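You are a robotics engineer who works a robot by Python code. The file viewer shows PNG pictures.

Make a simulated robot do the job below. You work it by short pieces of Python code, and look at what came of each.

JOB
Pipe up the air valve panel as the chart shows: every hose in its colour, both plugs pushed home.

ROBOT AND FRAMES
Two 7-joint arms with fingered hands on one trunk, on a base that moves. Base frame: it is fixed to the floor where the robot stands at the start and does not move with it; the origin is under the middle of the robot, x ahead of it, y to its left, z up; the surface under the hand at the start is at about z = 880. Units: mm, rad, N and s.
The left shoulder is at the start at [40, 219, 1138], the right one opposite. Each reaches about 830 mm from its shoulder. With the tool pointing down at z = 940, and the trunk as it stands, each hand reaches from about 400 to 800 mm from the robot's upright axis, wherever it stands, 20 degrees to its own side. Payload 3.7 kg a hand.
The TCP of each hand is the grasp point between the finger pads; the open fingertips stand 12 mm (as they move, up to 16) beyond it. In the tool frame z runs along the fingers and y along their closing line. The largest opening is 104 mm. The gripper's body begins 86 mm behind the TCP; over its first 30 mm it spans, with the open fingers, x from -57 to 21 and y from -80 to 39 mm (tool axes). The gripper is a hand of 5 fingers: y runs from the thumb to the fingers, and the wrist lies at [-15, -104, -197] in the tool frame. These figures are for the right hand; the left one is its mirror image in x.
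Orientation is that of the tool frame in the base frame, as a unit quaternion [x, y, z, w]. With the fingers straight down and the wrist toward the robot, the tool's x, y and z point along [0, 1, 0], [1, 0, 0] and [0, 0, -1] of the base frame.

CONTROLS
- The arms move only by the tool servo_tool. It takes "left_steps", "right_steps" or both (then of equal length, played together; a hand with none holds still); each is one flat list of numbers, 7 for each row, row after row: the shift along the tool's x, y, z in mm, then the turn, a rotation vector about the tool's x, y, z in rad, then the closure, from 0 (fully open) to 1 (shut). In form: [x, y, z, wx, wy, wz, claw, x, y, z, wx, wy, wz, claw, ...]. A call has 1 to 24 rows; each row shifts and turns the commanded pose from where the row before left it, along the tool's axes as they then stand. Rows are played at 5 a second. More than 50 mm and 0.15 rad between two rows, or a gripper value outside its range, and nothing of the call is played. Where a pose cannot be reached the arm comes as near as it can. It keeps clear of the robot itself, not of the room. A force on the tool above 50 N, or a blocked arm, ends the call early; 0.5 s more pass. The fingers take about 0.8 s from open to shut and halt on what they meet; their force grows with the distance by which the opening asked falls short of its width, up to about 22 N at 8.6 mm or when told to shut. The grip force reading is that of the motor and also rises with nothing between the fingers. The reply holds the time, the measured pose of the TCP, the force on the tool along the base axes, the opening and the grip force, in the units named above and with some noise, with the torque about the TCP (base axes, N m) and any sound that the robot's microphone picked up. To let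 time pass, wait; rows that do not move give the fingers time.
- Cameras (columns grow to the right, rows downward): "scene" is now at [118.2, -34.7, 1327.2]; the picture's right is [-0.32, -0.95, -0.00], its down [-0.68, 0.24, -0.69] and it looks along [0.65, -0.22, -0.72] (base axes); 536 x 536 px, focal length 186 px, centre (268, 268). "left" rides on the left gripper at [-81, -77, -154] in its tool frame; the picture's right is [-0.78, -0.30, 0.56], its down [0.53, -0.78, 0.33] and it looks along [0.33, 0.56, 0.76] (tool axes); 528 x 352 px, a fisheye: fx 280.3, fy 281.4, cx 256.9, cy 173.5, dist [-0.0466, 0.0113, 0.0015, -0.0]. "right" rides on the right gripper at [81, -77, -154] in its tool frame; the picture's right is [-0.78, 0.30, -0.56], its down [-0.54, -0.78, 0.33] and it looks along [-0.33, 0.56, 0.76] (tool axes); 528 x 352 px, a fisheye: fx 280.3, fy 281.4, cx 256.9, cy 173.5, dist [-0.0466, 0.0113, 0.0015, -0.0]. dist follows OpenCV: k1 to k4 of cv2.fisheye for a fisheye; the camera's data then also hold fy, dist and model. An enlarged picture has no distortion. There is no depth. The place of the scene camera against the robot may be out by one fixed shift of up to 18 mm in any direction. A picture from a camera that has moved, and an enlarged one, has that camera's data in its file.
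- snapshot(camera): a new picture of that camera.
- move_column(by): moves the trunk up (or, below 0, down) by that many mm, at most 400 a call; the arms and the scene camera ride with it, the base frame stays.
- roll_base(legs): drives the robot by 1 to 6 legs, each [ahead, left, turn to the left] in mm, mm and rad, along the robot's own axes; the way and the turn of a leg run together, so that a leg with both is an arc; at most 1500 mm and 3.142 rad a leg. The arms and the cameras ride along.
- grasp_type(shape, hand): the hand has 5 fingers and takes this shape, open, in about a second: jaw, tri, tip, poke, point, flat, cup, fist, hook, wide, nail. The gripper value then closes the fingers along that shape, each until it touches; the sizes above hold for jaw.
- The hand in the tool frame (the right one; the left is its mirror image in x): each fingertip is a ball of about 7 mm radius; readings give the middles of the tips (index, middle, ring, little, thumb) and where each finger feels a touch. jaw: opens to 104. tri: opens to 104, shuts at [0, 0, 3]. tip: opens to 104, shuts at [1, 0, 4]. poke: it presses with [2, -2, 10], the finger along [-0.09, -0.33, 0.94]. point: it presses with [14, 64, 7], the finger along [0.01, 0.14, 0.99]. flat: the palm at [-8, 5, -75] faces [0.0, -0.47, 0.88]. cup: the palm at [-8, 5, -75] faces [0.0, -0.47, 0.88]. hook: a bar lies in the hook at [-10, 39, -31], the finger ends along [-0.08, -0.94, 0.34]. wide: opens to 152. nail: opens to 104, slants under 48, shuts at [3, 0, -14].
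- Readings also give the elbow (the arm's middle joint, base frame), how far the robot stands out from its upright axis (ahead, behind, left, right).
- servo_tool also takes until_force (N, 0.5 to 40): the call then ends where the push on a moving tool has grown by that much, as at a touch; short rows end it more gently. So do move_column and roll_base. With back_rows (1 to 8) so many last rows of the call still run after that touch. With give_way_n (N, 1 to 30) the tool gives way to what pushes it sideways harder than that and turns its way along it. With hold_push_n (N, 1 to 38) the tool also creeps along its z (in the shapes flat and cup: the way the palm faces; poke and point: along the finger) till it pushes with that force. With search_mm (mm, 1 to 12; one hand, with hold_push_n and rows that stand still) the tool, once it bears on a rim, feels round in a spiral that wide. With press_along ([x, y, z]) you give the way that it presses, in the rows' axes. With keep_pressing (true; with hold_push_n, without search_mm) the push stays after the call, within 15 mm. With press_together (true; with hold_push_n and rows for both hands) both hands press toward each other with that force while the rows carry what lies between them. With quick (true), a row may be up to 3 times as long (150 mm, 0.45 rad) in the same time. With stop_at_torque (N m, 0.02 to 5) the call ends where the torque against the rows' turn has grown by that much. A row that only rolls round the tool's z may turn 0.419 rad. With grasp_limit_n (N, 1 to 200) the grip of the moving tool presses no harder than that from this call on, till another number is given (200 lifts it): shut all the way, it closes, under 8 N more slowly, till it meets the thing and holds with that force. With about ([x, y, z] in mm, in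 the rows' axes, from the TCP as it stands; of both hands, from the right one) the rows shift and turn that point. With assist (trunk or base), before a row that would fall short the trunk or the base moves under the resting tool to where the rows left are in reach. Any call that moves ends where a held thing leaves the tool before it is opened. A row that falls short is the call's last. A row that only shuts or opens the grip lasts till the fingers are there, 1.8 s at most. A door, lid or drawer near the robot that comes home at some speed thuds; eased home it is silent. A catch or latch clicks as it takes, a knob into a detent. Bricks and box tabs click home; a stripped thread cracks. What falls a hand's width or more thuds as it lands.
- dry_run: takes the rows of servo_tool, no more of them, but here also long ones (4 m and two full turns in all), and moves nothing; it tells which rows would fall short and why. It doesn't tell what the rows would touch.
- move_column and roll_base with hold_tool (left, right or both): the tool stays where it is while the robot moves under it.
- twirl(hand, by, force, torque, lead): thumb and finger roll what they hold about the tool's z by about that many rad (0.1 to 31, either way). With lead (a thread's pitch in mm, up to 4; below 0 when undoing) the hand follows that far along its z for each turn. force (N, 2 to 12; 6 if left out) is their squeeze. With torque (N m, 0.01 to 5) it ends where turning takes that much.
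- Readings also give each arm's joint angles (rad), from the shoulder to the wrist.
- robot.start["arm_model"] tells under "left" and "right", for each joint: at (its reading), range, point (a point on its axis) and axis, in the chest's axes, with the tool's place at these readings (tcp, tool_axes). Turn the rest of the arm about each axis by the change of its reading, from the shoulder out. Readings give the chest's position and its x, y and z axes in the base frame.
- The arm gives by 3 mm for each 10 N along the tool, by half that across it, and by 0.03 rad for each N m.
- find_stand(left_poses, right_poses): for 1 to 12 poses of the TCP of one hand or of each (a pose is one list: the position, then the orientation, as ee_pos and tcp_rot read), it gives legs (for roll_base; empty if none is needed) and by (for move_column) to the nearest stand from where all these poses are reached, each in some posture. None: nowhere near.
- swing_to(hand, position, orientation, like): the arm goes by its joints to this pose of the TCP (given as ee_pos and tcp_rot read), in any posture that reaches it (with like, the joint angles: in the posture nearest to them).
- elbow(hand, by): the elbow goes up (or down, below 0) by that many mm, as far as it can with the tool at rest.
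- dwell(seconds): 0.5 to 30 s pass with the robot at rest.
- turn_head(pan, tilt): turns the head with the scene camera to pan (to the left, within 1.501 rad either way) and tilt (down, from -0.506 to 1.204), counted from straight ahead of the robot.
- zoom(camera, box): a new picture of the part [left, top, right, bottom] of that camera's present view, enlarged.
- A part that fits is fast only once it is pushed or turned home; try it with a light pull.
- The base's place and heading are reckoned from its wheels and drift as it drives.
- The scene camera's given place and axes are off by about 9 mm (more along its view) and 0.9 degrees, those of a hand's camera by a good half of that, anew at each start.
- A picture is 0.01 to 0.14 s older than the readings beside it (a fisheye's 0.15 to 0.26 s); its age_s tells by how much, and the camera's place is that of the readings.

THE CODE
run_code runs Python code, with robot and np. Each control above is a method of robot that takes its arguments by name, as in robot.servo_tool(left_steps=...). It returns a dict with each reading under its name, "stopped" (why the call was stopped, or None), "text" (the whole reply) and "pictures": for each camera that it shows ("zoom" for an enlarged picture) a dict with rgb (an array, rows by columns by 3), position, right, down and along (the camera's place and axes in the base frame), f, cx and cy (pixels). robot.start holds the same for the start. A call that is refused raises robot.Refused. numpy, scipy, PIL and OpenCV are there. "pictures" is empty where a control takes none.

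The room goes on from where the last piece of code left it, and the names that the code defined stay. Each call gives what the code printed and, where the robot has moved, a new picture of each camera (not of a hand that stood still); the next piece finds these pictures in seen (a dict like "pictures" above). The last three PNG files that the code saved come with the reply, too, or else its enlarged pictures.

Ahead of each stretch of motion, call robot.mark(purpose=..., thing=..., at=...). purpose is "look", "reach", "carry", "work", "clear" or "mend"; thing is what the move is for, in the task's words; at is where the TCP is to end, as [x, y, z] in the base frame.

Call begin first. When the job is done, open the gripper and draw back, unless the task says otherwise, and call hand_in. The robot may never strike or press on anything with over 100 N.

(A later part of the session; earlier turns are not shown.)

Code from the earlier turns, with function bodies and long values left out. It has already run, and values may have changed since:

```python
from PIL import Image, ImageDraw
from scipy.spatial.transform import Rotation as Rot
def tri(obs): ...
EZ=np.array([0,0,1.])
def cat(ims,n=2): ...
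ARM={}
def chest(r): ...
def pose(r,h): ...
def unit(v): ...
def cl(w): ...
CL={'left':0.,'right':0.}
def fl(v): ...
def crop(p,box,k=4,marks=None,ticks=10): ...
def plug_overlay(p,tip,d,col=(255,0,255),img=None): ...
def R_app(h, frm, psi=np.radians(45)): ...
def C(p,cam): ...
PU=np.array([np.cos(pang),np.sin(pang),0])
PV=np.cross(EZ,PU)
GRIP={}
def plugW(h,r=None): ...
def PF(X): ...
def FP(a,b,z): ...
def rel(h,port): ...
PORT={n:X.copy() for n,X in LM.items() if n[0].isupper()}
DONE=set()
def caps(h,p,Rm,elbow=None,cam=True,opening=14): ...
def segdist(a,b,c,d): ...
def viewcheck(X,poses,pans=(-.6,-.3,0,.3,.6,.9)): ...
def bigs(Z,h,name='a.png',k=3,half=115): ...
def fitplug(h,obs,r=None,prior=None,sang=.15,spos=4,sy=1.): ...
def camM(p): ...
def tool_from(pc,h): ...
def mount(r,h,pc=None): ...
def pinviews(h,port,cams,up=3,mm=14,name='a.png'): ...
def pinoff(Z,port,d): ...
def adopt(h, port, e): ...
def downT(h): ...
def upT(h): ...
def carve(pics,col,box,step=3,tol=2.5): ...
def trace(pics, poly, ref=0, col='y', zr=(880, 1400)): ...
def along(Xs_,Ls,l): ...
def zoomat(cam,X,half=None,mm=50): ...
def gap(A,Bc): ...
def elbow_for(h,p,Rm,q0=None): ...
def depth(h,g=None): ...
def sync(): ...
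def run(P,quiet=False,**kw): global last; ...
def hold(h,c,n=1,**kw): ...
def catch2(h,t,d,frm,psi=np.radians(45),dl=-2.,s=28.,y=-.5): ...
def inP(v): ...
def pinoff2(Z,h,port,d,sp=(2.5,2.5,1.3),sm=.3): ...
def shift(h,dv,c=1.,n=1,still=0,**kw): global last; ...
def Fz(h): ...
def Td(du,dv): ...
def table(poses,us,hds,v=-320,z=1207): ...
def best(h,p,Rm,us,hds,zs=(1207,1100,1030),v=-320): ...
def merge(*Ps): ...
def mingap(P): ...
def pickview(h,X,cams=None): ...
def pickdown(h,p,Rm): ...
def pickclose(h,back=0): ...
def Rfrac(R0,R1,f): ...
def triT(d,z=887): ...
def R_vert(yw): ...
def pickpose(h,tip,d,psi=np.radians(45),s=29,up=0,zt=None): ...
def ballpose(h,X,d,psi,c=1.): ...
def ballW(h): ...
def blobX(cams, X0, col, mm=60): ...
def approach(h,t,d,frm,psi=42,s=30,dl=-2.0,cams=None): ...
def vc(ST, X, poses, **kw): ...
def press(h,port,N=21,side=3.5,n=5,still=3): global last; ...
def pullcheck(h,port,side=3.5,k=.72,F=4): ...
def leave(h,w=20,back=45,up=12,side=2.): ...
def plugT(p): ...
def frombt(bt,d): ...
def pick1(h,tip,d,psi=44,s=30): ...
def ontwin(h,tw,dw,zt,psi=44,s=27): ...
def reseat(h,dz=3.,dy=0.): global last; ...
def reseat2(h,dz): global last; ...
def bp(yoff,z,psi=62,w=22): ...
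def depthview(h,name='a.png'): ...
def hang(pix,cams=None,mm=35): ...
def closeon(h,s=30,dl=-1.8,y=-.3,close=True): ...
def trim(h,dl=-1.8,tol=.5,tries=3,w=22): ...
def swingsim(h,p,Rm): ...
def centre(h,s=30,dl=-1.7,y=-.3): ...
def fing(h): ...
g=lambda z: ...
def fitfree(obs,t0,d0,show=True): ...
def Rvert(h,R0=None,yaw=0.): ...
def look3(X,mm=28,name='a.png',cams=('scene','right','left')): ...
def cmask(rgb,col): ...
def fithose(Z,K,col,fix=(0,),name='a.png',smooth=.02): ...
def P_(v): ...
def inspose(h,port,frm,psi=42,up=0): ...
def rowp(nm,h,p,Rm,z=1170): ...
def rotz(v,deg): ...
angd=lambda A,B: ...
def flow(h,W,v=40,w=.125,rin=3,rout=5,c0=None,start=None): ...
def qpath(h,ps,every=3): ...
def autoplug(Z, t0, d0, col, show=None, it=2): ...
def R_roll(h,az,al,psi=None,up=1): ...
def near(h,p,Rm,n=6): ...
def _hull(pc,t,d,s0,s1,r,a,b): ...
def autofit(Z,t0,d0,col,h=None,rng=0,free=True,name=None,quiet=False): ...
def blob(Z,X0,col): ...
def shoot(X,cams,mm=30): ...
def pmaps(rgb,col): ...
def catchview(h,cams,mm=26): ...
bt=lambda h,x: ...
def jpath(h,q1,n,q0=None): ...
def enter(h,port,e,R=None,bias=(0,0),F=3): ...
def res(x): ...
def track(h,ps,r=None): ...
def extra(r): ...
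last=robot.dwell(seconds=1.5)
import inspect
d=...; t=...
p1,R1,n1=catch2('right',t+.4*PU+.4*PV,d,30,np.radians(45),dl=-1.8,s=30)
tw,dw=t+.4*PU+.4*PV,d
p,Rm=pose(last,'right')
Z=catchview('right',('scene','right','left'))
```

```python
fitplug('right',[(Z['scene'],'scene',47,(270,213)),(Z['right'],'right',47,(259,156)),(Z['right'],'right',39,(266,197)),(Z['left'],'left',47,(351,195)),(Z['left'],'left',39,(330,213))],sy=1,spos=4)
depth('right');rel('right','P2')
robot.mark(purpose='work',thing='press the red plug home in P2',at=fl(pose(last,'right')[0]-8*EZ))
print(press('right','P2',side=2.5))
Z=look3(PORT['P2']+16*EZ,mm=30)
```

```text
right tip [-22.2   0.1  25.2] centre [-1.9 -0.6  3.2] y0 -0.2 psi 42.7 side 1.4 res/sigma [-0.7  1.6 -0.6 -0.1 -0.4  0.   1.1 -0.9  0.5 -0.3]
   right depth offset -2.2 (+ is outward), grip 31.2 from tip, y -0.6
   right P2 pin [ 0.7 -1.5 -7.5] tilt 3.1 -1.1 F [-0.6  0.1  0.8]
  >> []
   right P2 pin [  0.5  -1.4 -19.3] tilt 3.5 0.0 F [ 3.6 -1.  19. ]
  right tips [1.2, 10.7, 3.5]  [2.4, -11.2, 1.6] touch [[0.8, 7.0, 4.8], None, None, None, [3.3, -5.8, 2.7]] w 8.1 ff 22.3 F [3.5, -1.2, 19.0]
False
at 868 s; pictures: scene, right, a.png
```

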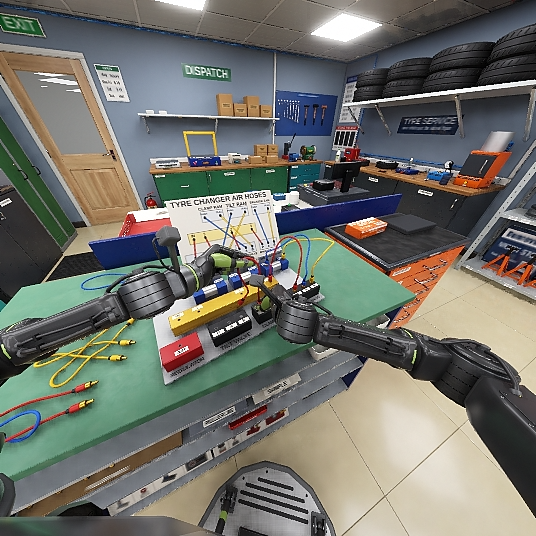

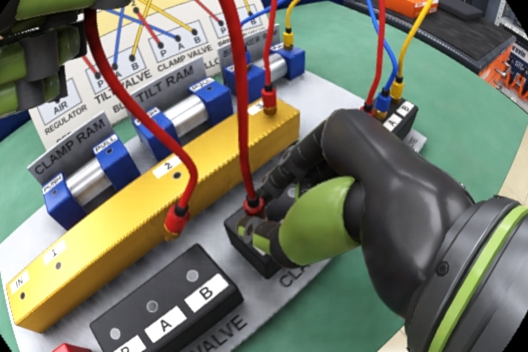

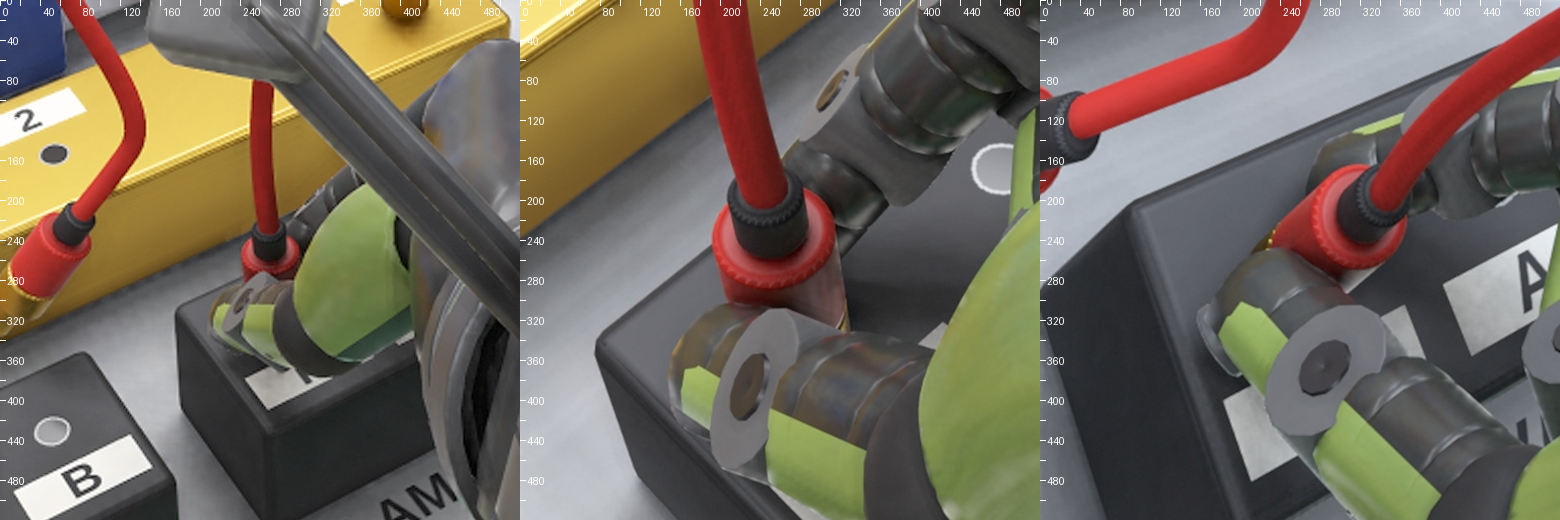

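```python
print(last['text'][-600:])
t,d=fitfree([(Z['scene'],'scene',47,(269,231),.4),(Z['scene'],'scene',39,(270,251),.4),(Z['right'],'right',47,(244,194),.6),(Z['right'],'right',39,(253,234),.6),(Z['left'],'left',47,(343,198),.8),(Z['left'],'left',39,(321,216),.8)],PORT['P2']-14*EZ,-EZ)
print(PF(t-43*d),PF(PORT['P2']))
cat([crop(g(dict(z,rgb=np.array(plug_overlay(C(z,c_),PORT['P2']-14*EZ,-EZ,col=(0,255,255))))),(140,110,440,400),2,ticks=20) for c_,z in Z.items()],3).save('a.png')
```

```text
5.5, -4.5, -64.9], [-37.5, -5.5, -71.5], [2.4, -11.2, 1.6]]
right_touch: [[0.8, 7.0, 4.8], -, -, -, [3.3, -5.8, 2.7]]
right_joint angles: [1.126, 0.25, -1.407, 1.908, 0.305, -1.363, 2.122]
right_elbow: [1220.4, -854.4, 1034.5]
right joints allow a turn about the tool's z of: [1.571, -6.283]
trunk travel left (down, up): [-405.0, 67.0]
robot x, y, heading: [796.6, -871.8, 0.746]
stands out: [514.0, 341.0, 573.0, 335.0]
chest position: [794.3, -869.7, 1167.6]
chest axes: [[0.7326, 0.6807, -0.0004], [-0.6807, 0.7326, -0.0005], [-0.0001, 0.0006, 1.0]]
head pan, tilt: [0.202, 0.648]
stops so far: 1
tip [228.1   1.8 917.8] dir [ 0.1  0.1 -1. ] res [-0.8  0.2 -0.5  1.1  1.2 -2.   0.8 -2.9 -0.7  1.5 -1.   1.2]
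[225.5  -0.2 960.7] [226.8   0.4 930.5]
at 868 s; pictures: a.png
```

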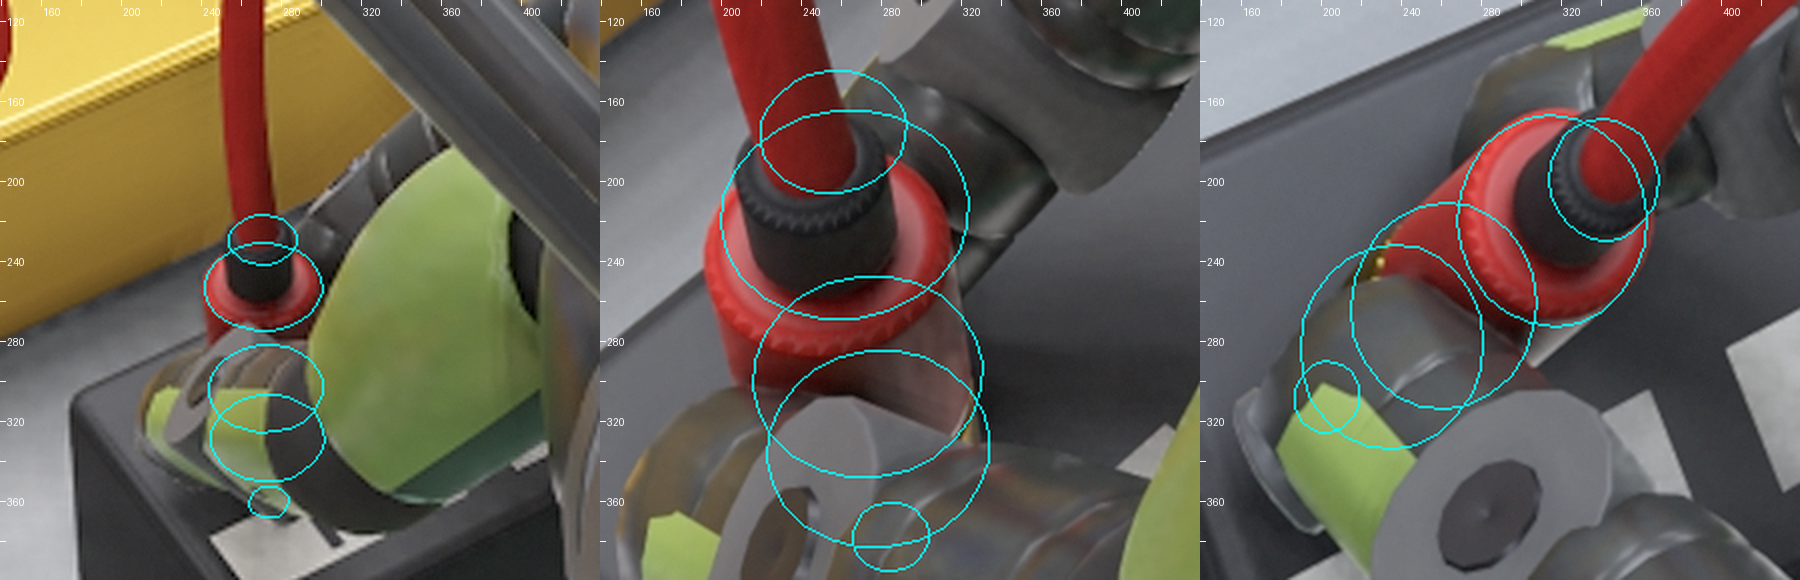

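```python
print(last['text'][:300])
pullcheck('right','P2',side=2.5,k=.8)
Z=look3(PORT['P2']+16*EZ,mm=30)
cat([crop(g(dict(z,rgb=np.array(plug_overlay(C(z,c_),PORT['P2']-14*EZ,-EZ,col=(0,255,255))))),(140,110,440,400),2,ticks=20) for c_,z in Z.items()],3).save('a.png')
```

```text
t: 867.8
left_ee_pos: [1055.1, -443.3, 1102.1]
left_tcp_rot: [0.129, 0.788, -0.093, 0.595]
left_ft_force: [-0.7, -0.7, -1.4]
left_mean force: [0.21, 0.18, -1.79]
left_torque: [-0.01, -0.01, -0.01]
left_grip_width: 0.0
left_finger_force: 2.8
left_shape: tip
left_fingertips: [[-2.0, 3.4, 3.6], [9.4, -
  pull F 0.1 rise 4.3
  pull F -3.2 rise 7.4
   right P2 pin [  0.4  -0.7 -11.9] tilt 3.4 -1.3 F [-0.1 -1.4 -2.7]
  right tips [1.2, 10.7, 3.5]  [0.1, -11.5, 2.0] touch [[0.0, 7.1, 3.8], None, None, None, [1.0, -5.4, 2.7]] w 7.0 ff 22.1 F [-0.2, -1.4, -2.7]
at 871 s; pictures: scene, right, a.png
```

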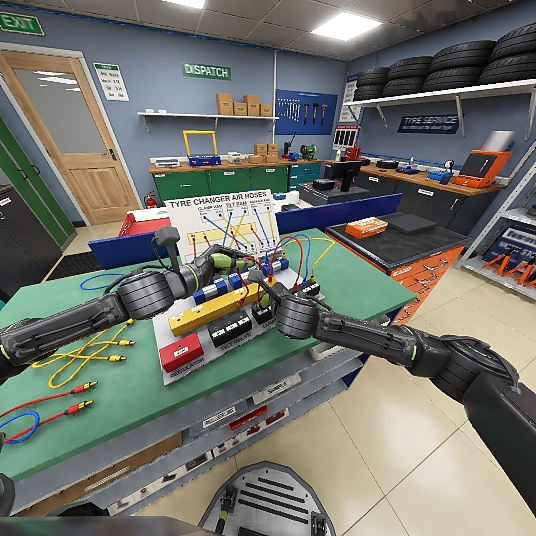

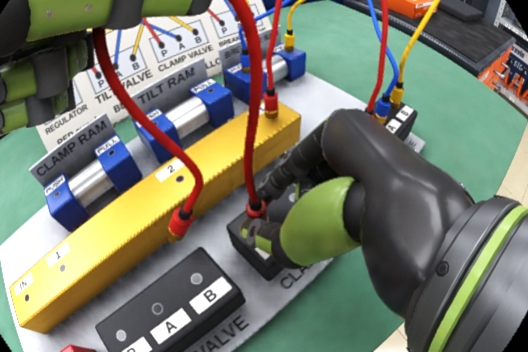

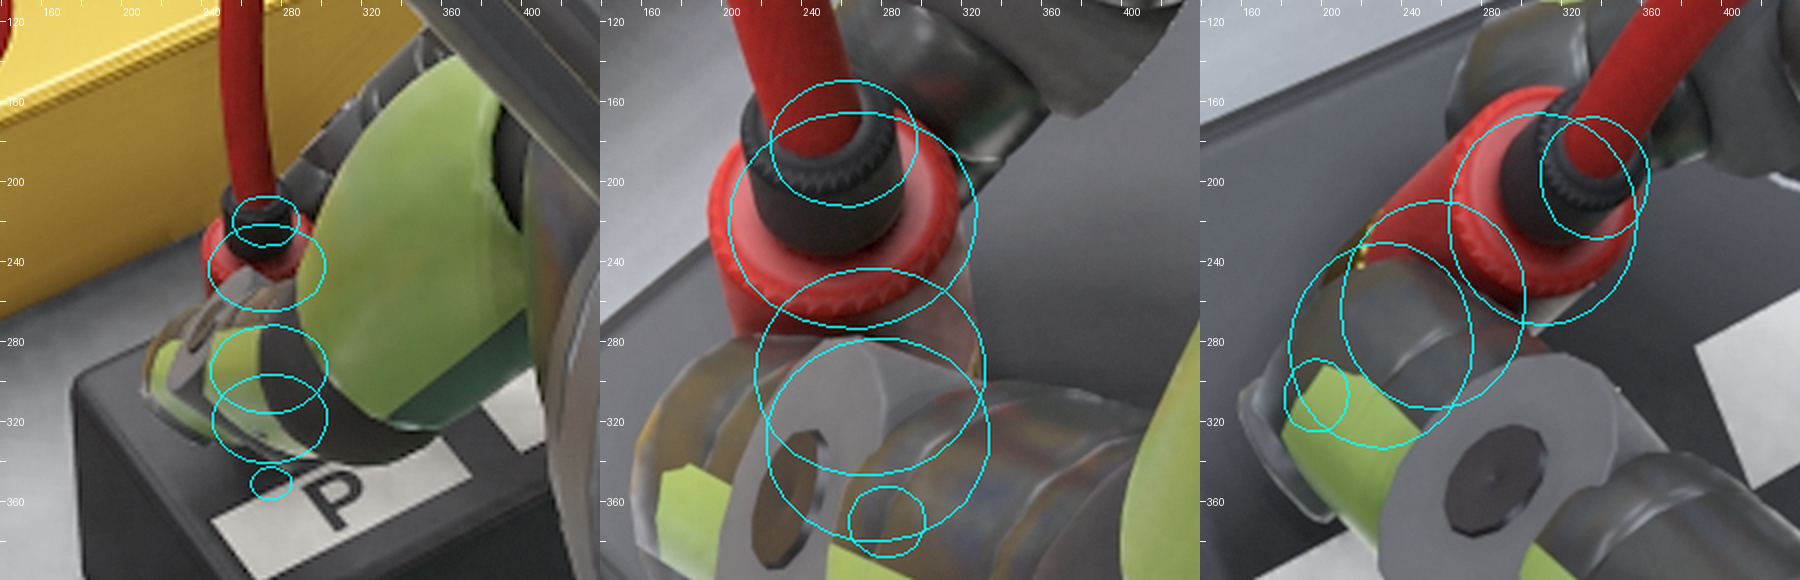

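```python
p,Rm=pose(last,'right')
robot.mark(purpose='mend',thing='lift the unlatched red plug clear of P2',at=fl(p+17*EZ))
for k in range(1):
    shift('right',17*EZ,n=6,still=1)
rel('right','P2');fing('right')
Z=pinviews('right','P2',('scene','right','left'))
```

```text
>> ['heard: pop']
   right P2 pin [ 1.2 -2.1  4.4] tilt 3.2 -1.3 F [-0.3 -0.4 -0.5]
  right tips [1.2, 10.7, 3.5]  [3.5, -11.3, 2.1] touch [[1.3, 7.4, 4.1], None, None, None, [3.8, -5.4, 2.8]] w 7.3 ff 21.8 F [-0.3, -0.4, -0.5]
at 874 s; pictures: scene, right, a.png
```

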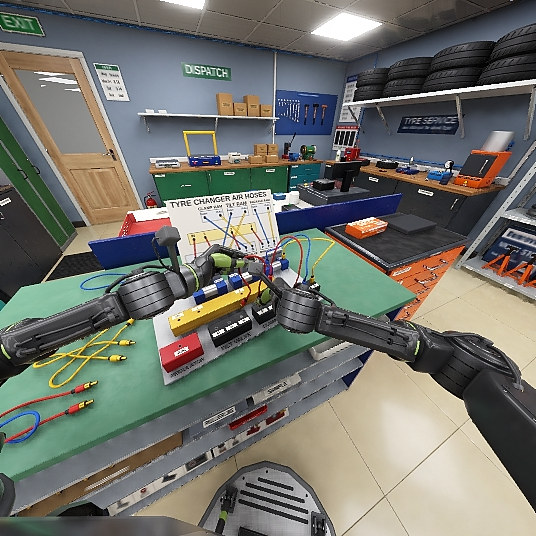

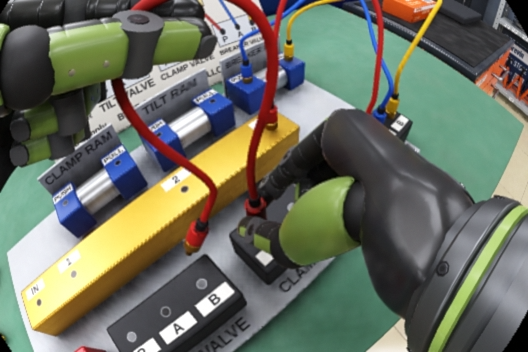

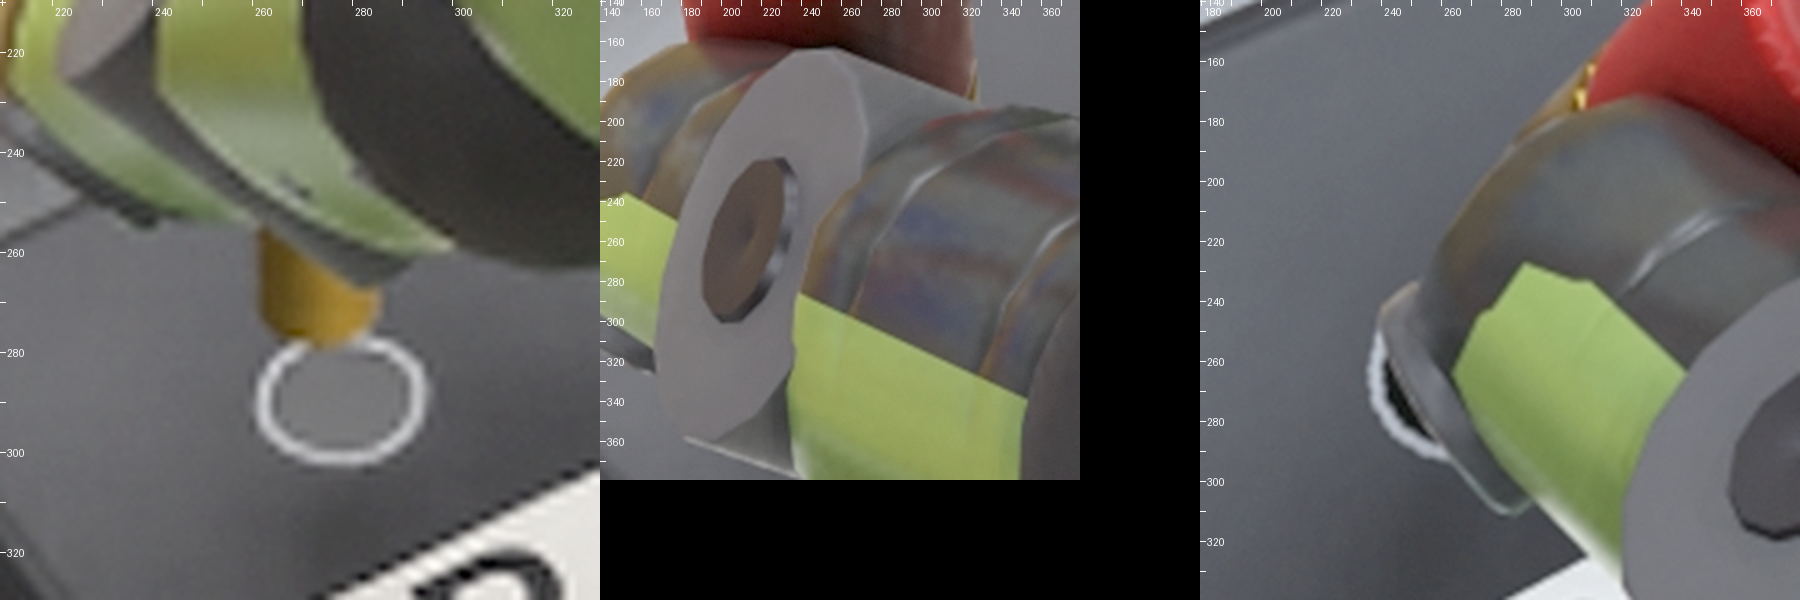

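```python
ZP=Z;Z=catchview('right',('scene','right','left'))
zs=zoomat('scene',FP(200,30,1020),mm=140);Image.fromarray(g(zs)['rgb']).resize((900,900)).save('b.png')
```

```text
right tips [1.2, 10.7, 3.5]  [3.5, -11.3, 2.1] touch [[1.3, 7.4, 4.1], None, None, None, [3.8, -5.4, 2.8]] w 7.3 ff 21.8 F [-0.3, -0.4, -0.5]
at 874 s; pictures: a.png, b.png
```

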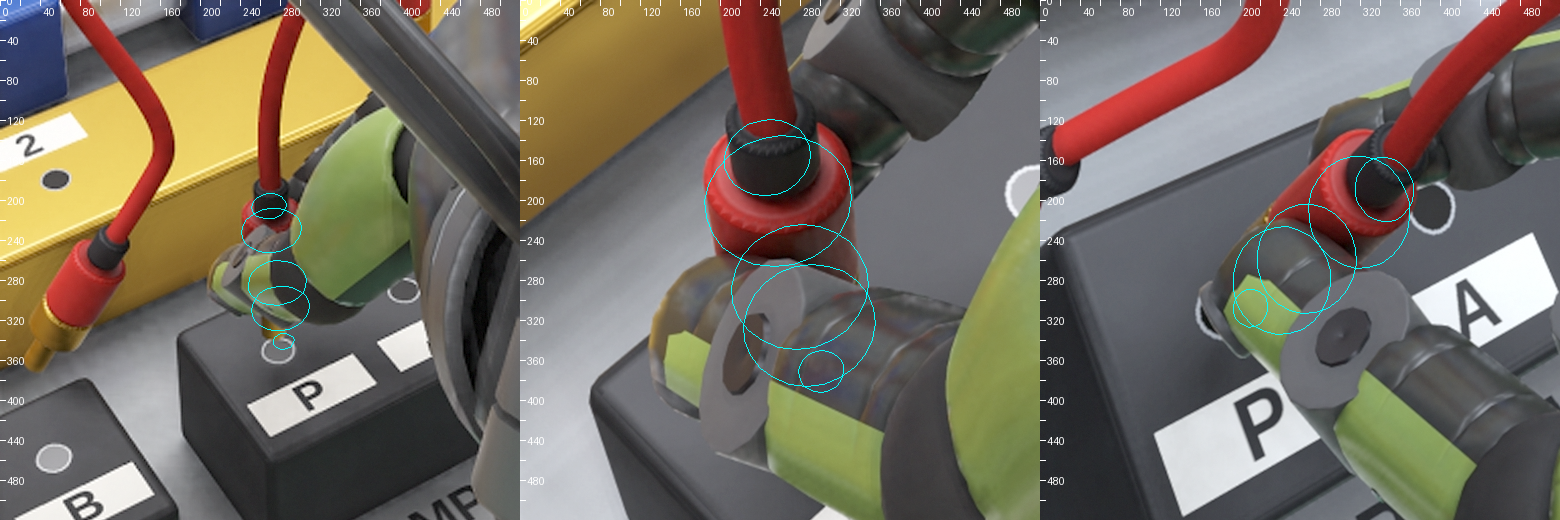

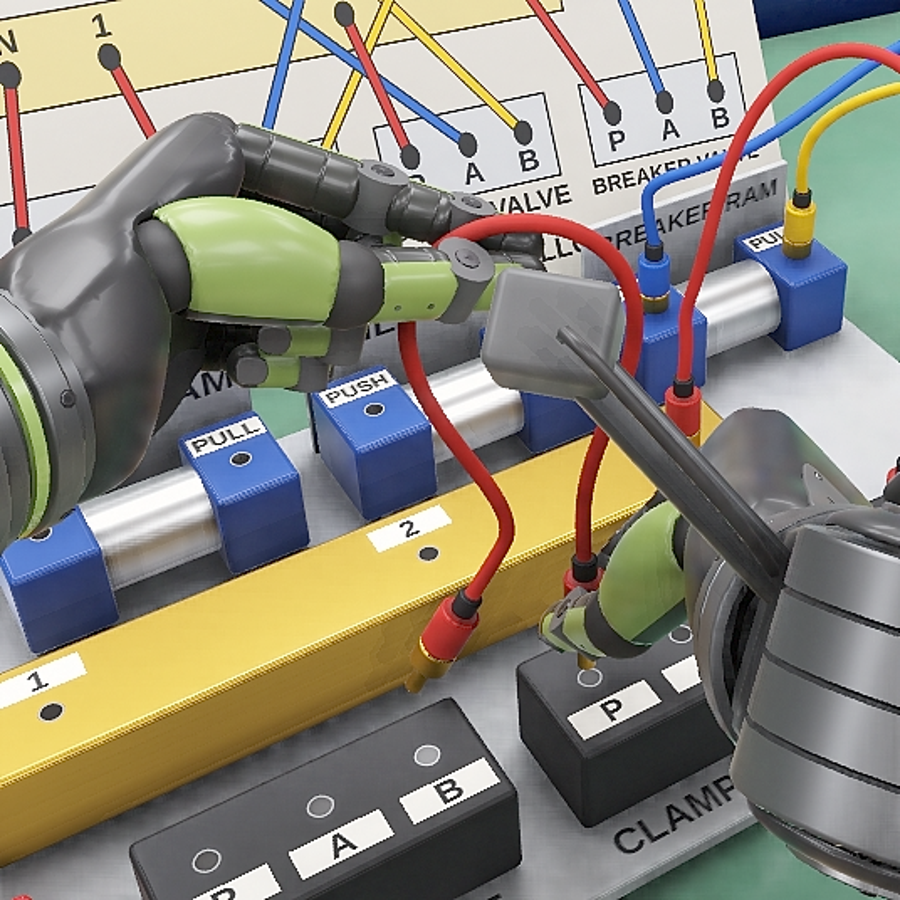

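```python
fitplug('right',[(Z['scene'],'scene',47,(272,190)),(ZP['scene'],'scene',0,(271.5,270.5)),(Z['right'],'right',47,(251,122)),(Z['right'],'right',39,(257,172)),(Z['left'],'left',47,(352,152)),(Z['left'],'left',39,(327,180))],sy=1,spos=6)
depth('right');rel('right','P2')
e=pinoff2(ZP,'right','P2',{'scene':((271.5,270.5),(276,289.5))},sp=(1.5,1.5,1.3))
```

```text
right tip [-18.6   0.3  26.3] centre [0.8 1.6 3.4] y0 0.3 psi 40.1 side -2.5 res/sigma [-0.5  0.1 -0.   0.2 -0.6 -0.6 -0.7 -0.8  0.7  0.9 -0.2  0.1]
   right depth offset -0.1 (+ is outward), grip 29.5 from tip, y 1.6
   right P2 pin [-0.5  1.   5.8] tilt -1.5 -1.1 F [-0.3 -0.4 -0.5]
pin offset [-0.6  0.9  5.7] model [-0.5  1.   5.8] res/sig [-0.1 -0.1 -0.1  0.  -0. ] sd [0.5 0.8 1.1]
at 874 s; pictures: none, as the robot has not moved
```

```python
e2=enter('right','P2',e)
Z=look3(PORT['P2']+16*EZ,mm=30)
tw,dw=plugW('right');cat([crop(g(dict(z,rgb=np.array(plug_overlay(C(z,c_),tw,dw,col=(0,255,255))))),(140,110,440,400),2,ticks=20) for c_,z in Z.items()],3).save('a.png')
```

```text
right P2 pin [-0.6 -0.5  2.5] tilt -1.6 -1.1 F [0.2 0.6 0.5]
  >> ["stopped in row 4 (right hand): the force on the tool changed by as much as was asked; the commanded pose now lies on the row's line, as far along as the tool got"]
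   right P2 pin [ 0.3  0.8 -4.8] tilt -1.5 -1.1 F [0.4 0.5 0.2]
  right tips [1.2, 10.7, 3.5]  [1.5, -11.1, 2.2] touch [[1.1, 5.9, 4.0], None, None, None, [2.6, -5.9, 2.9]] w 7.7 ff 22.0 F [0.4, 0.5, 0.2]
  thumb moved [-2.   0.2  0.1]
at 878 s; pictures: scene, right, a.png
```

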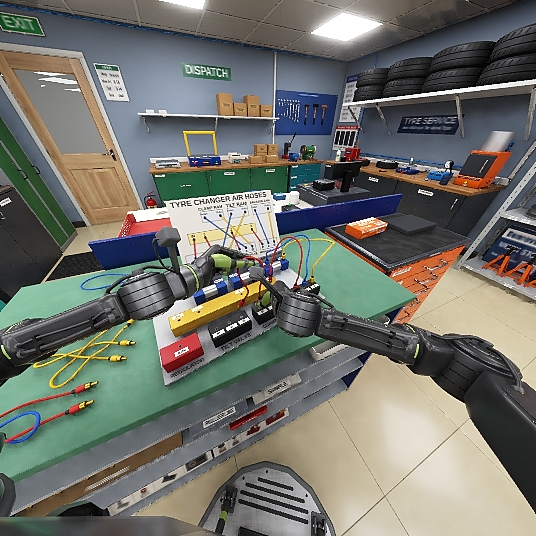

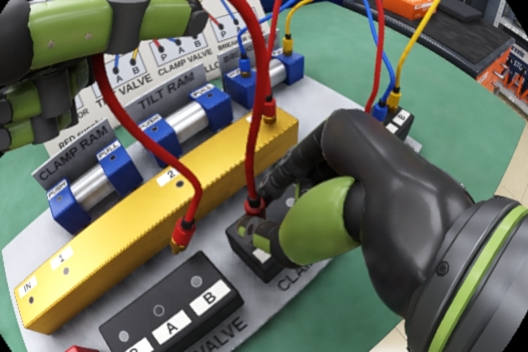

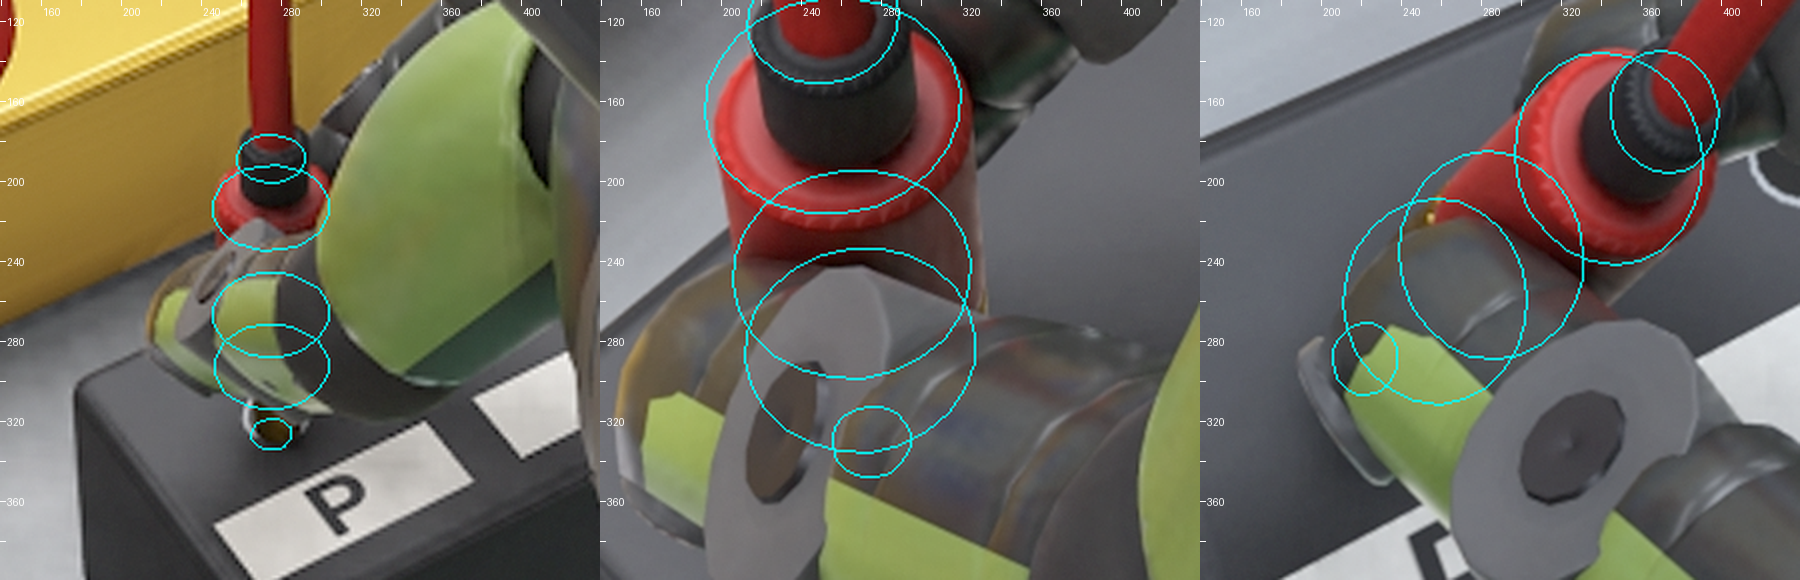

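```python
ok=press('right','P2',side=2.5)
Z1=shoot(PORT['P2']+16*EZ,('scene',),30)
if ok: pullcheck('right','P2',side=2.5,k=.8)
Z=look3(PORT['P2']+16*EZ,mm=30)
cat([crop(g(dict(z,rgb=np.array(plug_overlay(C(z,c_),PORT['P2']-14*EZ,-EZ,col=(0,255,255))))),(140,110,440,400),2,ticks=20) for c_,z in [('scene',Z1['scene']),('scene',Z['scene']),('left',Z['left'])]],3).save('a.png')
```

```text
>> ['heard: snap']
   right P2 pin [  1.3   2.1 -18.3] tilt -1.2 0.2 F [ 2.4  0.6 18. ]
  right tips [1.2, 10.7, 3.5]  [2.9, -10.9, 3.0] touch [[1.7, 7.3, 3.9], None, None, None, [2.4, -6.5, 1.6]] w 7.7 ff 21.9 F [2.4, 0.5, 18.0]
  pull F -0.5 rise 2.8
  pull F -5.7 rise 2.5
   right P2 pin [  0.5   1.9 -15.9] tilt -1.3 -1.0 F [ 0.6 -0.1 -5.8]
  right tips [1.2, 10.7, 3.5]  [2.1, -12.0, 1.7] touch [[1.2, 7.1, 3.6], None, None, None, [1.6, -6.2, 2.7]] w 7.4 ff 21.5 F [0.6, -0.1, -5.8]
at 882 s; pictures: scene, right, a.png
```

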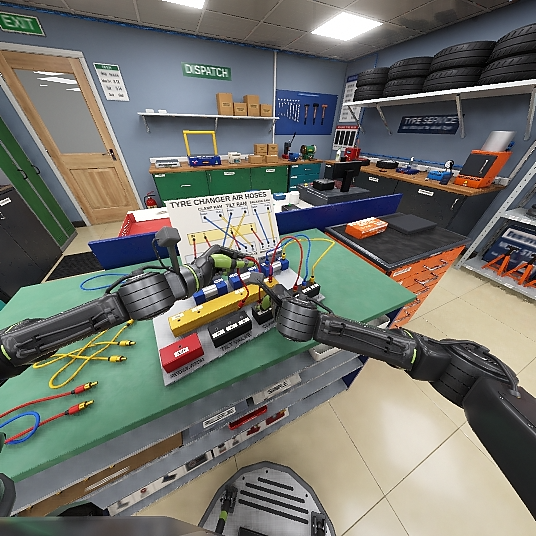

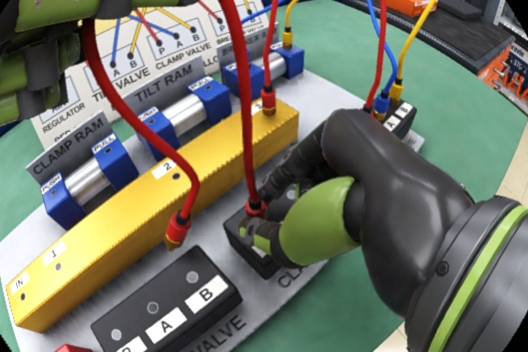

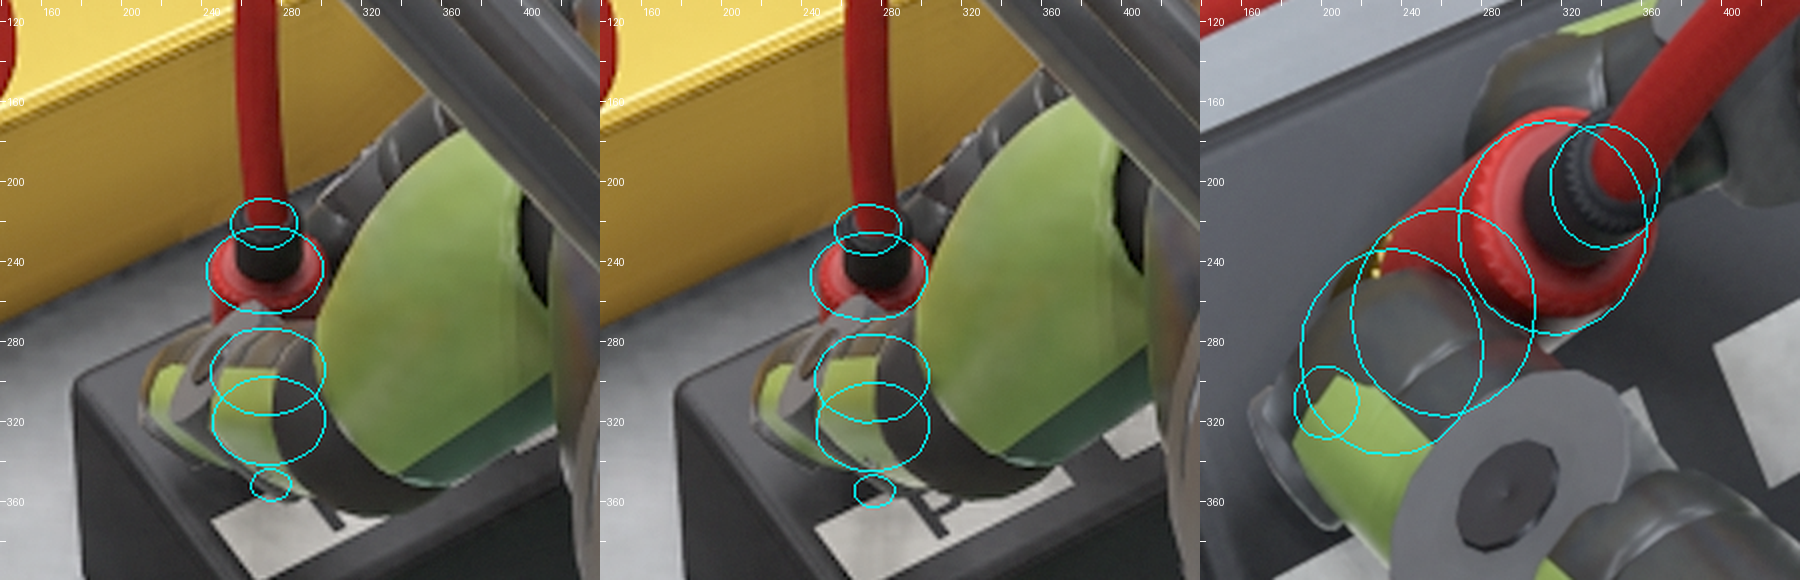

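```python
DONE.add('P2');fing('left')
ZH={c_:zoomat(c_,FP(195,20,1010),mm=100) for c_ in('scene','right','left')}
cat([crop(g(z),(0,0,520,520),1,ticks=20) for z in ZH.values()],3).save('a.png')
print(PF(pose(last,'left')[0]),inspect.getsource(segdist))
```

```text
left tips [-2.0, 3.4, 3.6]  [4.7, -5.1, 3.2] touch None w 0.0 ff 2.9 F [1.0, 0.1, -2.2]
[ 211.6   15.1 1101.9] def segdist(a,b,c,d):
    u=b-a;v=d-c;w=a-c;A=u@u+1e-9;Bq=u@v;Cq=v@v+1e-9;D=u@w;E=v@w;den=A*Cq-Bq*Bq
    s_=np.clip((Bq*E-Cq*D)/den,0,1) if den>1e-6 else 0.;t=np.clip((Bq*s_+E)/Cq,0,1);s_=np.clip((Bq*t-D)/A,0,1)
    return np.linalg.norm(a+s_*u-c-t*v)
at 882 s; pictures: a.png
```

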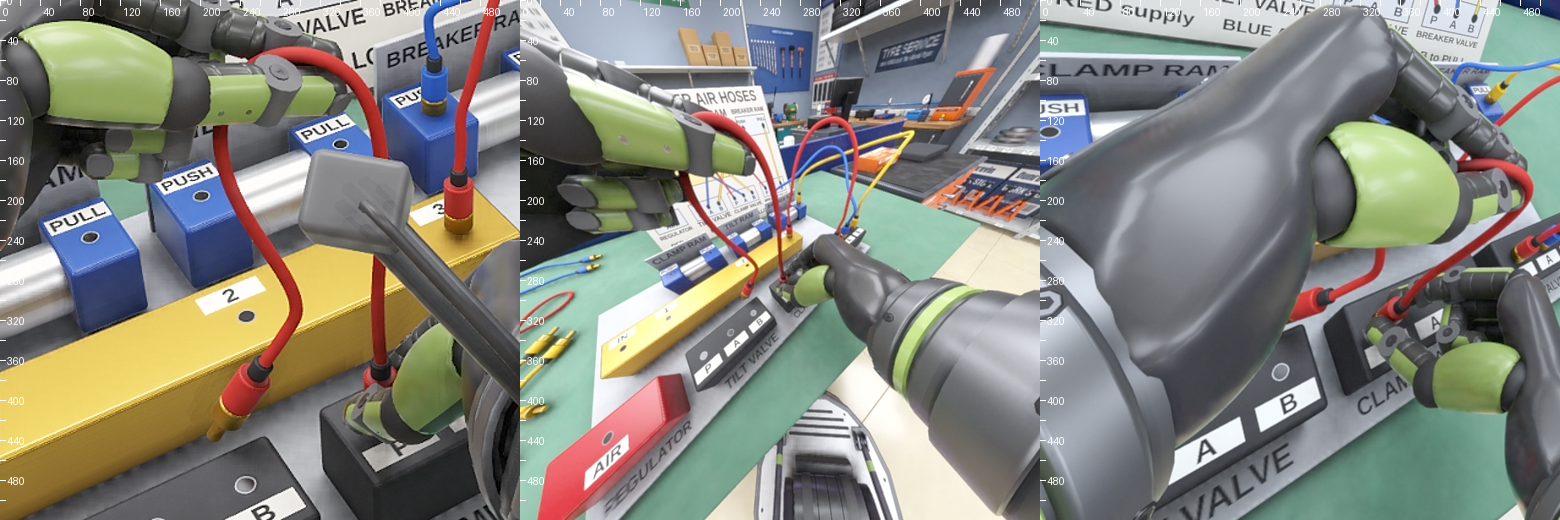

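```python
def curvepts(Z,c1,pts,c2,poly):
    # points picked in c1, matched to the nearest ray of a polyline in c2
    poly=np.array(poly,float);tt=np.linspace(0,len(poly)-1,200);pp=np.c_[np.interp(tt,range(len(poly)),poly[:,0]),np.interp(tt,range(len(poly)),poly[:,1])];out=[]
    for uv in pts:
        best=min(((lambda r:(r[1][0],r[0]))(tri([(C(Z[c1],c1),*uv),(C(Z[c2],c2),*q)])) for q in pp),key=lambda x:x[0]);out.append(best[1]);print(uv,PF(best[1]).round(),best[0])
    return np.array(out)
for pix in [{'scene':(265,360),'right':(231,279),'left':(294,291)},{'scene':(295,312),'right':(235,261),'left':(340,271)}]:
    X,e=tri([(C(ZH[c_],c_),*uv) for c_,uv in pix.items()]);print(PF(X),e)
FS=curvepts(ZH,'scene',[(275,262),(250,232),(224,180),(220,130)],'right',[(235,261),(222,247),(200,231),(180,212),(168,195),(164,176)])
X,e=tri([(C(ZH['scene'],'scene'),213,437),(C(ZH['right'],'right'),222,299)]);print('tip',PF(X),e)
```

```text
[189.6  23.3 967.4] [1.2, 1.0, 0.7]
[202.2  18.3 995.8] [4.6, 3.8, 1.4]
(275, 262) [204.  40. 998.] 0.1
(250, 232) [205.  64. 994.] 0.0
(224, 180) [ 186.   38. 1047.] 0.0
(220, 130) [ 180.   22. 1083.] 0.0
tip [164.9  27.5 932.4] [0.9, 0.9]
at 882 s; pictures: none, as the robot has not moved
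```

```python
c,Cm=chest(last);pL,RL=pose(last,'left')
def hosegap(cs,poly,r=3.):
    return min(segdist(a,b,poly[i],poly[i+1])-rr-r for a,b,rr in cs for i in range(len(poly)-1))
def cagepose(h,X,frm,psi,zc=-16):
    Rm=R_app(h,frm,np.radians(psi));return X-Rm@np.array([0,0,zc]),Rm
for nm,(a_,b_,z_) in {'A':(165,22,1088),'A2':(150,22,1080),'B':(185,-60,1088),'B2':(170,-62,1082)}.items():
    dv=FP(a_,b_,z_)-pL;X=FP(199,24,1015)+dv
    top=FP(195,5,1117)+dv;b0=FP(227,0,963)
    poly=[b0,b0+22*EZ,b0+22*EZ+(FP(222,5,1092)+dv-b0-22*EZ)*1.0,top]
    L=sum(np.linalg.norm(poly[i+1]-poly[i]) for i in range(3))
    print(nm,'len %.0f'%L,'left',near('left',pL+dv,RL)[0].round(2))
    for frm in(10,25,40,55):
        o=[]
        for psi in(45,58,70):
            p,Rm=cagepose('right',X,frm,psi);cs=caps('right',p,Rm,opening=30)
            o.append('psi%d gap %3.0f hose %3.0f m %.2f'%(psi,gap(caps('left',pL+dv,RL,opening=0),cs)[0],hosegap(cs,poly),near('right',p,Rm)[0]))
        print('   ',frm,' | '.join(o))
```

```text
A len 166 left 0.06
    10 psi45 gap  19 hose  -1 m 0.19 | psi58 gap  36 hose   4 m 0.23 | psi70 gap  43 hose   7 m 0.26
    25 psi45 gap  17 hose -12 m 0.33 | psi58 gap  36 hose  -7 m 0.38 | psi70 gap  51 hose  -3 m 0.41
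    40 psi45 gap  17 hose -12 m 0.45 | psi58 gap  35 hose -12 m 0.50 | psi70 gap  52 hose -13 m 0.53
    55 psi45 gap  18 hose  -4 m 0.54 | psi58 gap  36 hose  -7 m 0.60 | psi70 gap  53 hose -10 m 0.60
A2 len 168 left 0.04
    10 psi45 gap  19 hose   4 m 0.16 | psi58 gap  36 hose  11 m 0.20 | psi70 gap  43 hose  16 m 0.24
    25 psi45 gap  17 hose  -7 m 0.30 | psi58 gap  36 hose  -0 m 0.35 | psi70 gap  51 hose   6 m 0.38
    40 psi45 gap  17 hose -10 m 0.42 | psi58 gap  35 hose -13 m 0.47 | psi70 gap  52 hose  -8 m 0.50
    55 psi45 gap  18 hose -11 m 0.51 | psi58 gap  36 hose -10 m 0.57 | psi70 gap  53 hose -11 m 0.59
Traceback (most recent call last):
  File "code360", line 11, in <module>
    print(nm,'len %.0f'%L,'left',near('left',pL+dv,RL)[0].round(2))
                                 ^^^^^^^^^^^^^^^^^^^^^^^^^^^^^^
AttributeError: 'int' object has no attribute 'round'
at 882 s; pictures: none, as the robot has not moved
```

```python
print(ARM['left']['rng'].round(2).T, np.round(last['left_joint angles'],2))
for nm,(a_,b_,z_,yw) in {'B':(185,-60,1088,0),'B+':(185,-60,1088,15),'B-':(185,-60,1088,-15),'B++':(185,-60,1088,30),'A3':(150,22,1080,15),'A4':(150,22,1080,-15)}.items():
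    Rz=rotz(np.radians(yw));pn=FP(a_,b_,z_);tf=lambda X:pn+Rz@(X-pL);X=tf(FP(199,24,1015))
    top=tf(FP(195,5,1117));b0=FP(227,0,963)
    poly=[b0,b0+22*EZ,tf(FP(222,5,1092)),top]
    L=sum(np.linalg.norm(poly[i+1]-poly[i]) for i in range(3))
    m,q=near('left',pn,Rz@RL);print(nm,'len %.0f'%L,'left %.2f'%m,np.round(q,2))
    for frm in(10,25,40,55):
        o=[]
        for psi in(50,60,70):
            p,Rm=cagepose('right',X,frm,psi);cs=caps('right',p,Rm,opening=30)
            o.append('psi%d gap %3.0f hose %3.0f m %.2f'%(psi,gap(caps('left',pn,Rz@RL,opening=0),cs)[0],hosegap(cs,poly),near('right',p,Rm)[0]))
        print('   ',frm,' | '.join(o))
```

```text
[[-1.1 -0.4 -2.6  0.  -2.9 -2.  -3. ]
 [ 3.   2.6  2.6  2.5  2.9  2.   3. ]] [ 0.7  1.1 -0.7  2.4  0.4 -0.8  2.4]
Traceback (most recent call last):
  File "code361", line 3, in <module>
    Rz=rotz(np.radians(yw));pn=FP(a_,b_,z_);tf=lambda X:pn+Rz@(X-pL);X=tf(FP(199,24,1015))
TypeError: rotz() missing 1 required positional argument: 'deg'
at 882 s; pictures: none, as the robot has not moved
```

```python
RZ=lambda deg:Rot.from_rotvec([0,0,np.radians(deg)]).as_matrix()
for nm,(a_,b_,z_,yw) in {'B':(185,-60,1088,0),'B+':(185,-60,1088,15),'B-':(185,-60,1088,-15),'B++':(185,-60,1088,30),'A3':(150,22,1080,15),'A4':(150,22,1080,-15)}.items():
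    Rz=RZ(yw);pn=FP(a_,b_,z_);tf=lambda X:pn+Rz@(X-pL);X=tf(FP(199,24,1015))
    top=tf(FP(195,5,1117));b0=FP(227,0,963)
    poly=[b0,b0+22*EZ,tf(FP(222,5,1092)),top]
    L=sum(np.linalg.norm(poly[i+1]-poly[i]) for i in range(3))
    m,q=near('left',pn,Rz@RL);print(nm,'len %.0f'%L,'left %.2f'%m,np.array2string(q,precision=2))
    for frm in(10,25,40,55):
        o=[]
        for psi in(50,60,70):
            p,Rm=cagepose('right',X,frm,psi);cs=caps('right',p,Rm,opening=30)
            o.append('psi%d gap %3.0f hose %3.0f m %.2f'%(psi,gap(caps('left',pn,Rz@RL,opening=0),cs)[0],hosegap(cs,poly),near('right',p,Rm)[0]))
        print('   ',frm,' | '.join(o))
```

```text
B len 180 left -1.00 [ 0.37  0.99 -0.51  2.48  0.23 -1.08  2.3 ]
    10 psi50 gap  26 hose  20 m 0.10 | psi60 gap  38 hose  22 m 0.27 | psi70 gap  43 hose  23 m 0.40
    25 psi50 gap  24 hose  13 m 0.36 | psi60 gap  39 hose  17 m 0.33 | psi70 gap  51 hose  19 m 0.34
    40 psi50 gap  24 hose   5 m 0.36 | psi60 gap  38 hose  10 m 0.34 | psi70 gap  52 hose  14 m 0.35
    55 psi50 gap  25 hose  -3 m 0.42 | psi60 gap  39 hose   1 m 0.42 | psi70 gap  53 hose   5 m 0.44
B+ len 177 left -1.00 [ 0.42  0.69 -0.68  2.48 -0.13 -1.56  2.26]
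    10 psi50 gap  13 hose  25 m 0.09 | psi60 gap  15 hose  26 m 0.26 | psi70 gap  23 hose  27 m 0.39
    25 psi50 gap  26 hose  17 m 0.34 | psi60 gap  38 hose  22 m 0.32 | psi70 gap  43 hose  23 m 0.32
    40 psi50 gap  24 hose   9 m 0.34 | psi60 gap  39 hose  14 m 0.33 | psi70 gap  51 hose  18 m 0.34
    55 psi50 gap  24 hose   1 m 0.40 | psi60 gap  38 hose   5 m 0.41 | psi70 gap  52 hose   9 m 0.43
B- len 182 left -1.00 [ 0.45  1.2  -0.53  2.48  0.56 -0.62  2.16]
    10 psi50 gap  24 hose  17 m 0.11 | psi60 gap  39 hose  18 m 0.28 | psi70 gap  51 hose  18 m 0.41
    25 psi50 gap  24 hose  10 m 0.37 | psi60 gap  38 hose  13 m 0.34 | psi70 gap  52 hose  15 m 0.35
    40 psi50 gap  25 hose   2 m 0.37 | psi60 gap  39 hose   7 m 0.35 | psi70 gap  53 hose  10 m 0.36
    55 psi50 gap  26 hose  -6 m 0.43 | psi60 gap  40 hose  -2 m 0.43 | psi70 gap  53 hose   2 m 0.45
B++ len 175 left -1.00 [ 0.48  0.36 -0.88  2.48 -0.58 -1.89  2.11]
    10 psi50 gap -22 hose  30 m 0.07 | psi60 gap  -7 hose  31 m 0.25 | psi70 gap -11 hose  31 m 0.38
    25 psi50 gap  13 hose  22 m 0.33 | psi60 gap  15 hose  26 m 0.31 | psi70 gap  23 hose  28 m 0.31
    40 psi50 gap  26 hose  14 m 0.33 | psi60 gap  38 hose  18 m 0.31 | psi70 gap  43 hose  23 m 0.32
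    55 psi50 gap  24 hose   6 m 0.39 | psi60 gap  39 hose  10 m 0.39 | psi70 gap  51 hose  14 m 0.41
A3 len 167 left -1.00 [ 0.23  1.08 -0.36  2.48  0.11 -1.12  2.44]
    10 psi50 gap  13 hose  12 m 0.18 | psi60 gap  15 hose  16 m 0.21 | psi70 gap  23 hose  20 m 0.24
    25 psi50 gap  26 hose   1 m 0.32 | psi60 gap  38 hose   6 m 0.36 | psi70 gap  43 hose  10 m 0.38
    40 psi50 gap  24 hose -11 m 0.44 | psi60 gap  39 hose  -7 m 0.48 | psi70 gap  51 hose  -3 m 0.50
    55 psi50 gap  24 hose -12 m 0.54 | psi60 gap  38 hose -12 m 0.58 | psi70 gap  52 hose -10 m 0.60
A4 len 169 left 0.12 [ 0.48  1.5  -0.64  2.29  0.83 -0.17  2.  ]
    10 psi50 gap  24 hose   1 m 0.18 | psi60 gap  39 hose   7 m 0.21 | psi70 gap  51 hose  12 m 0.24
    25 psi50 gap  24 hose -10 m 0.32 | psi60 gap  38 hose  -4 m 0.36 | psi70 gap  52 hose   1 m 0.38
    40 psi50 gap  25 hose -13 m 0.44 | psi60 gap  39 hose -10 m 0.48 | psi70 gap  53 hose -13 m 0.50
    55 psi50 gap  26 hose  -9 m 0.53 | psi60 gap  40 hose -12 m 0.57 | psi70 gap  53 hose -12 m 0.59
at 882 s; pictures: none, as the robot has not moved
```

```python
Rz=lambda a:Rot.from_rotvec([0,0,a]).as_matrix()
pn=FP(152,25,1077);Rn=RZ(-5)@RL;tfm=lambda X:pn+RZ(-5)@(X-pL)
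Xc=tfm(FP(199,24,1017));pc_,Rc=cagepose('right',Xc,15,65);nz=unit(Rc[:,2]*[1,1,0])
W=leave('right',w=22,back=42,up=10)
pR,RR=pose(last,'right')
P1={'right':flow('right',W[1:]+[(pc_-62*nz+22*PU+2*EZ,Rfrac(RR,Rc,.8),cl(30)),(pc_-48*nz+3*EZ,Rc,cl(30))],v=22,c0=cl(22),start=(W[0][0],RR))}
P1['right']=[W[0]]*2+P1['right']
PL=flow('left',[(FP(195,21,1097),Rfrac(RL,Rn,.3),CL['left']),(pn,Rn,CL['left'])],v=13)
P1['left']=[(pL,RL,CL['left'])]*1+PL
N=max(len(v) for v in P1.values());print({k:len(v) for k,v in P1.items()})
for k in P1: P1[k]+=[P1[k][-1]]*(N-len(P1[k]))
track('right',P1['right']);track('left',P1['left']);mingap(P1)
print([PF(x[0]).round() for x in P1['right'][::2]])
```

```text
{'right': 14, 'left': 11}
  track right end [ 0.8   0.01 -1.36  1.97 -0.31 -1.56  2.42] min margin 0.41 maxerr 0.0 elbow over table z 9999
  track left end [ 0.28  1.45 -0.45  2.4   0.27 -0.43  2.53] min margin 0.11 maxerr 0.0 elbow over table z 1063
  min hand gap 33 at row 0
[array([226.,  -1., 945.]), array([228.,  -4., 946.]), array([240., -29., 951.]), array([235., -35., 967.]), array([194., -19., 984.]), array([164.,  -6., 988.]), array([151.,   2., 988.])]
at 882 s; pictures: none, as the robot has not moved
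```

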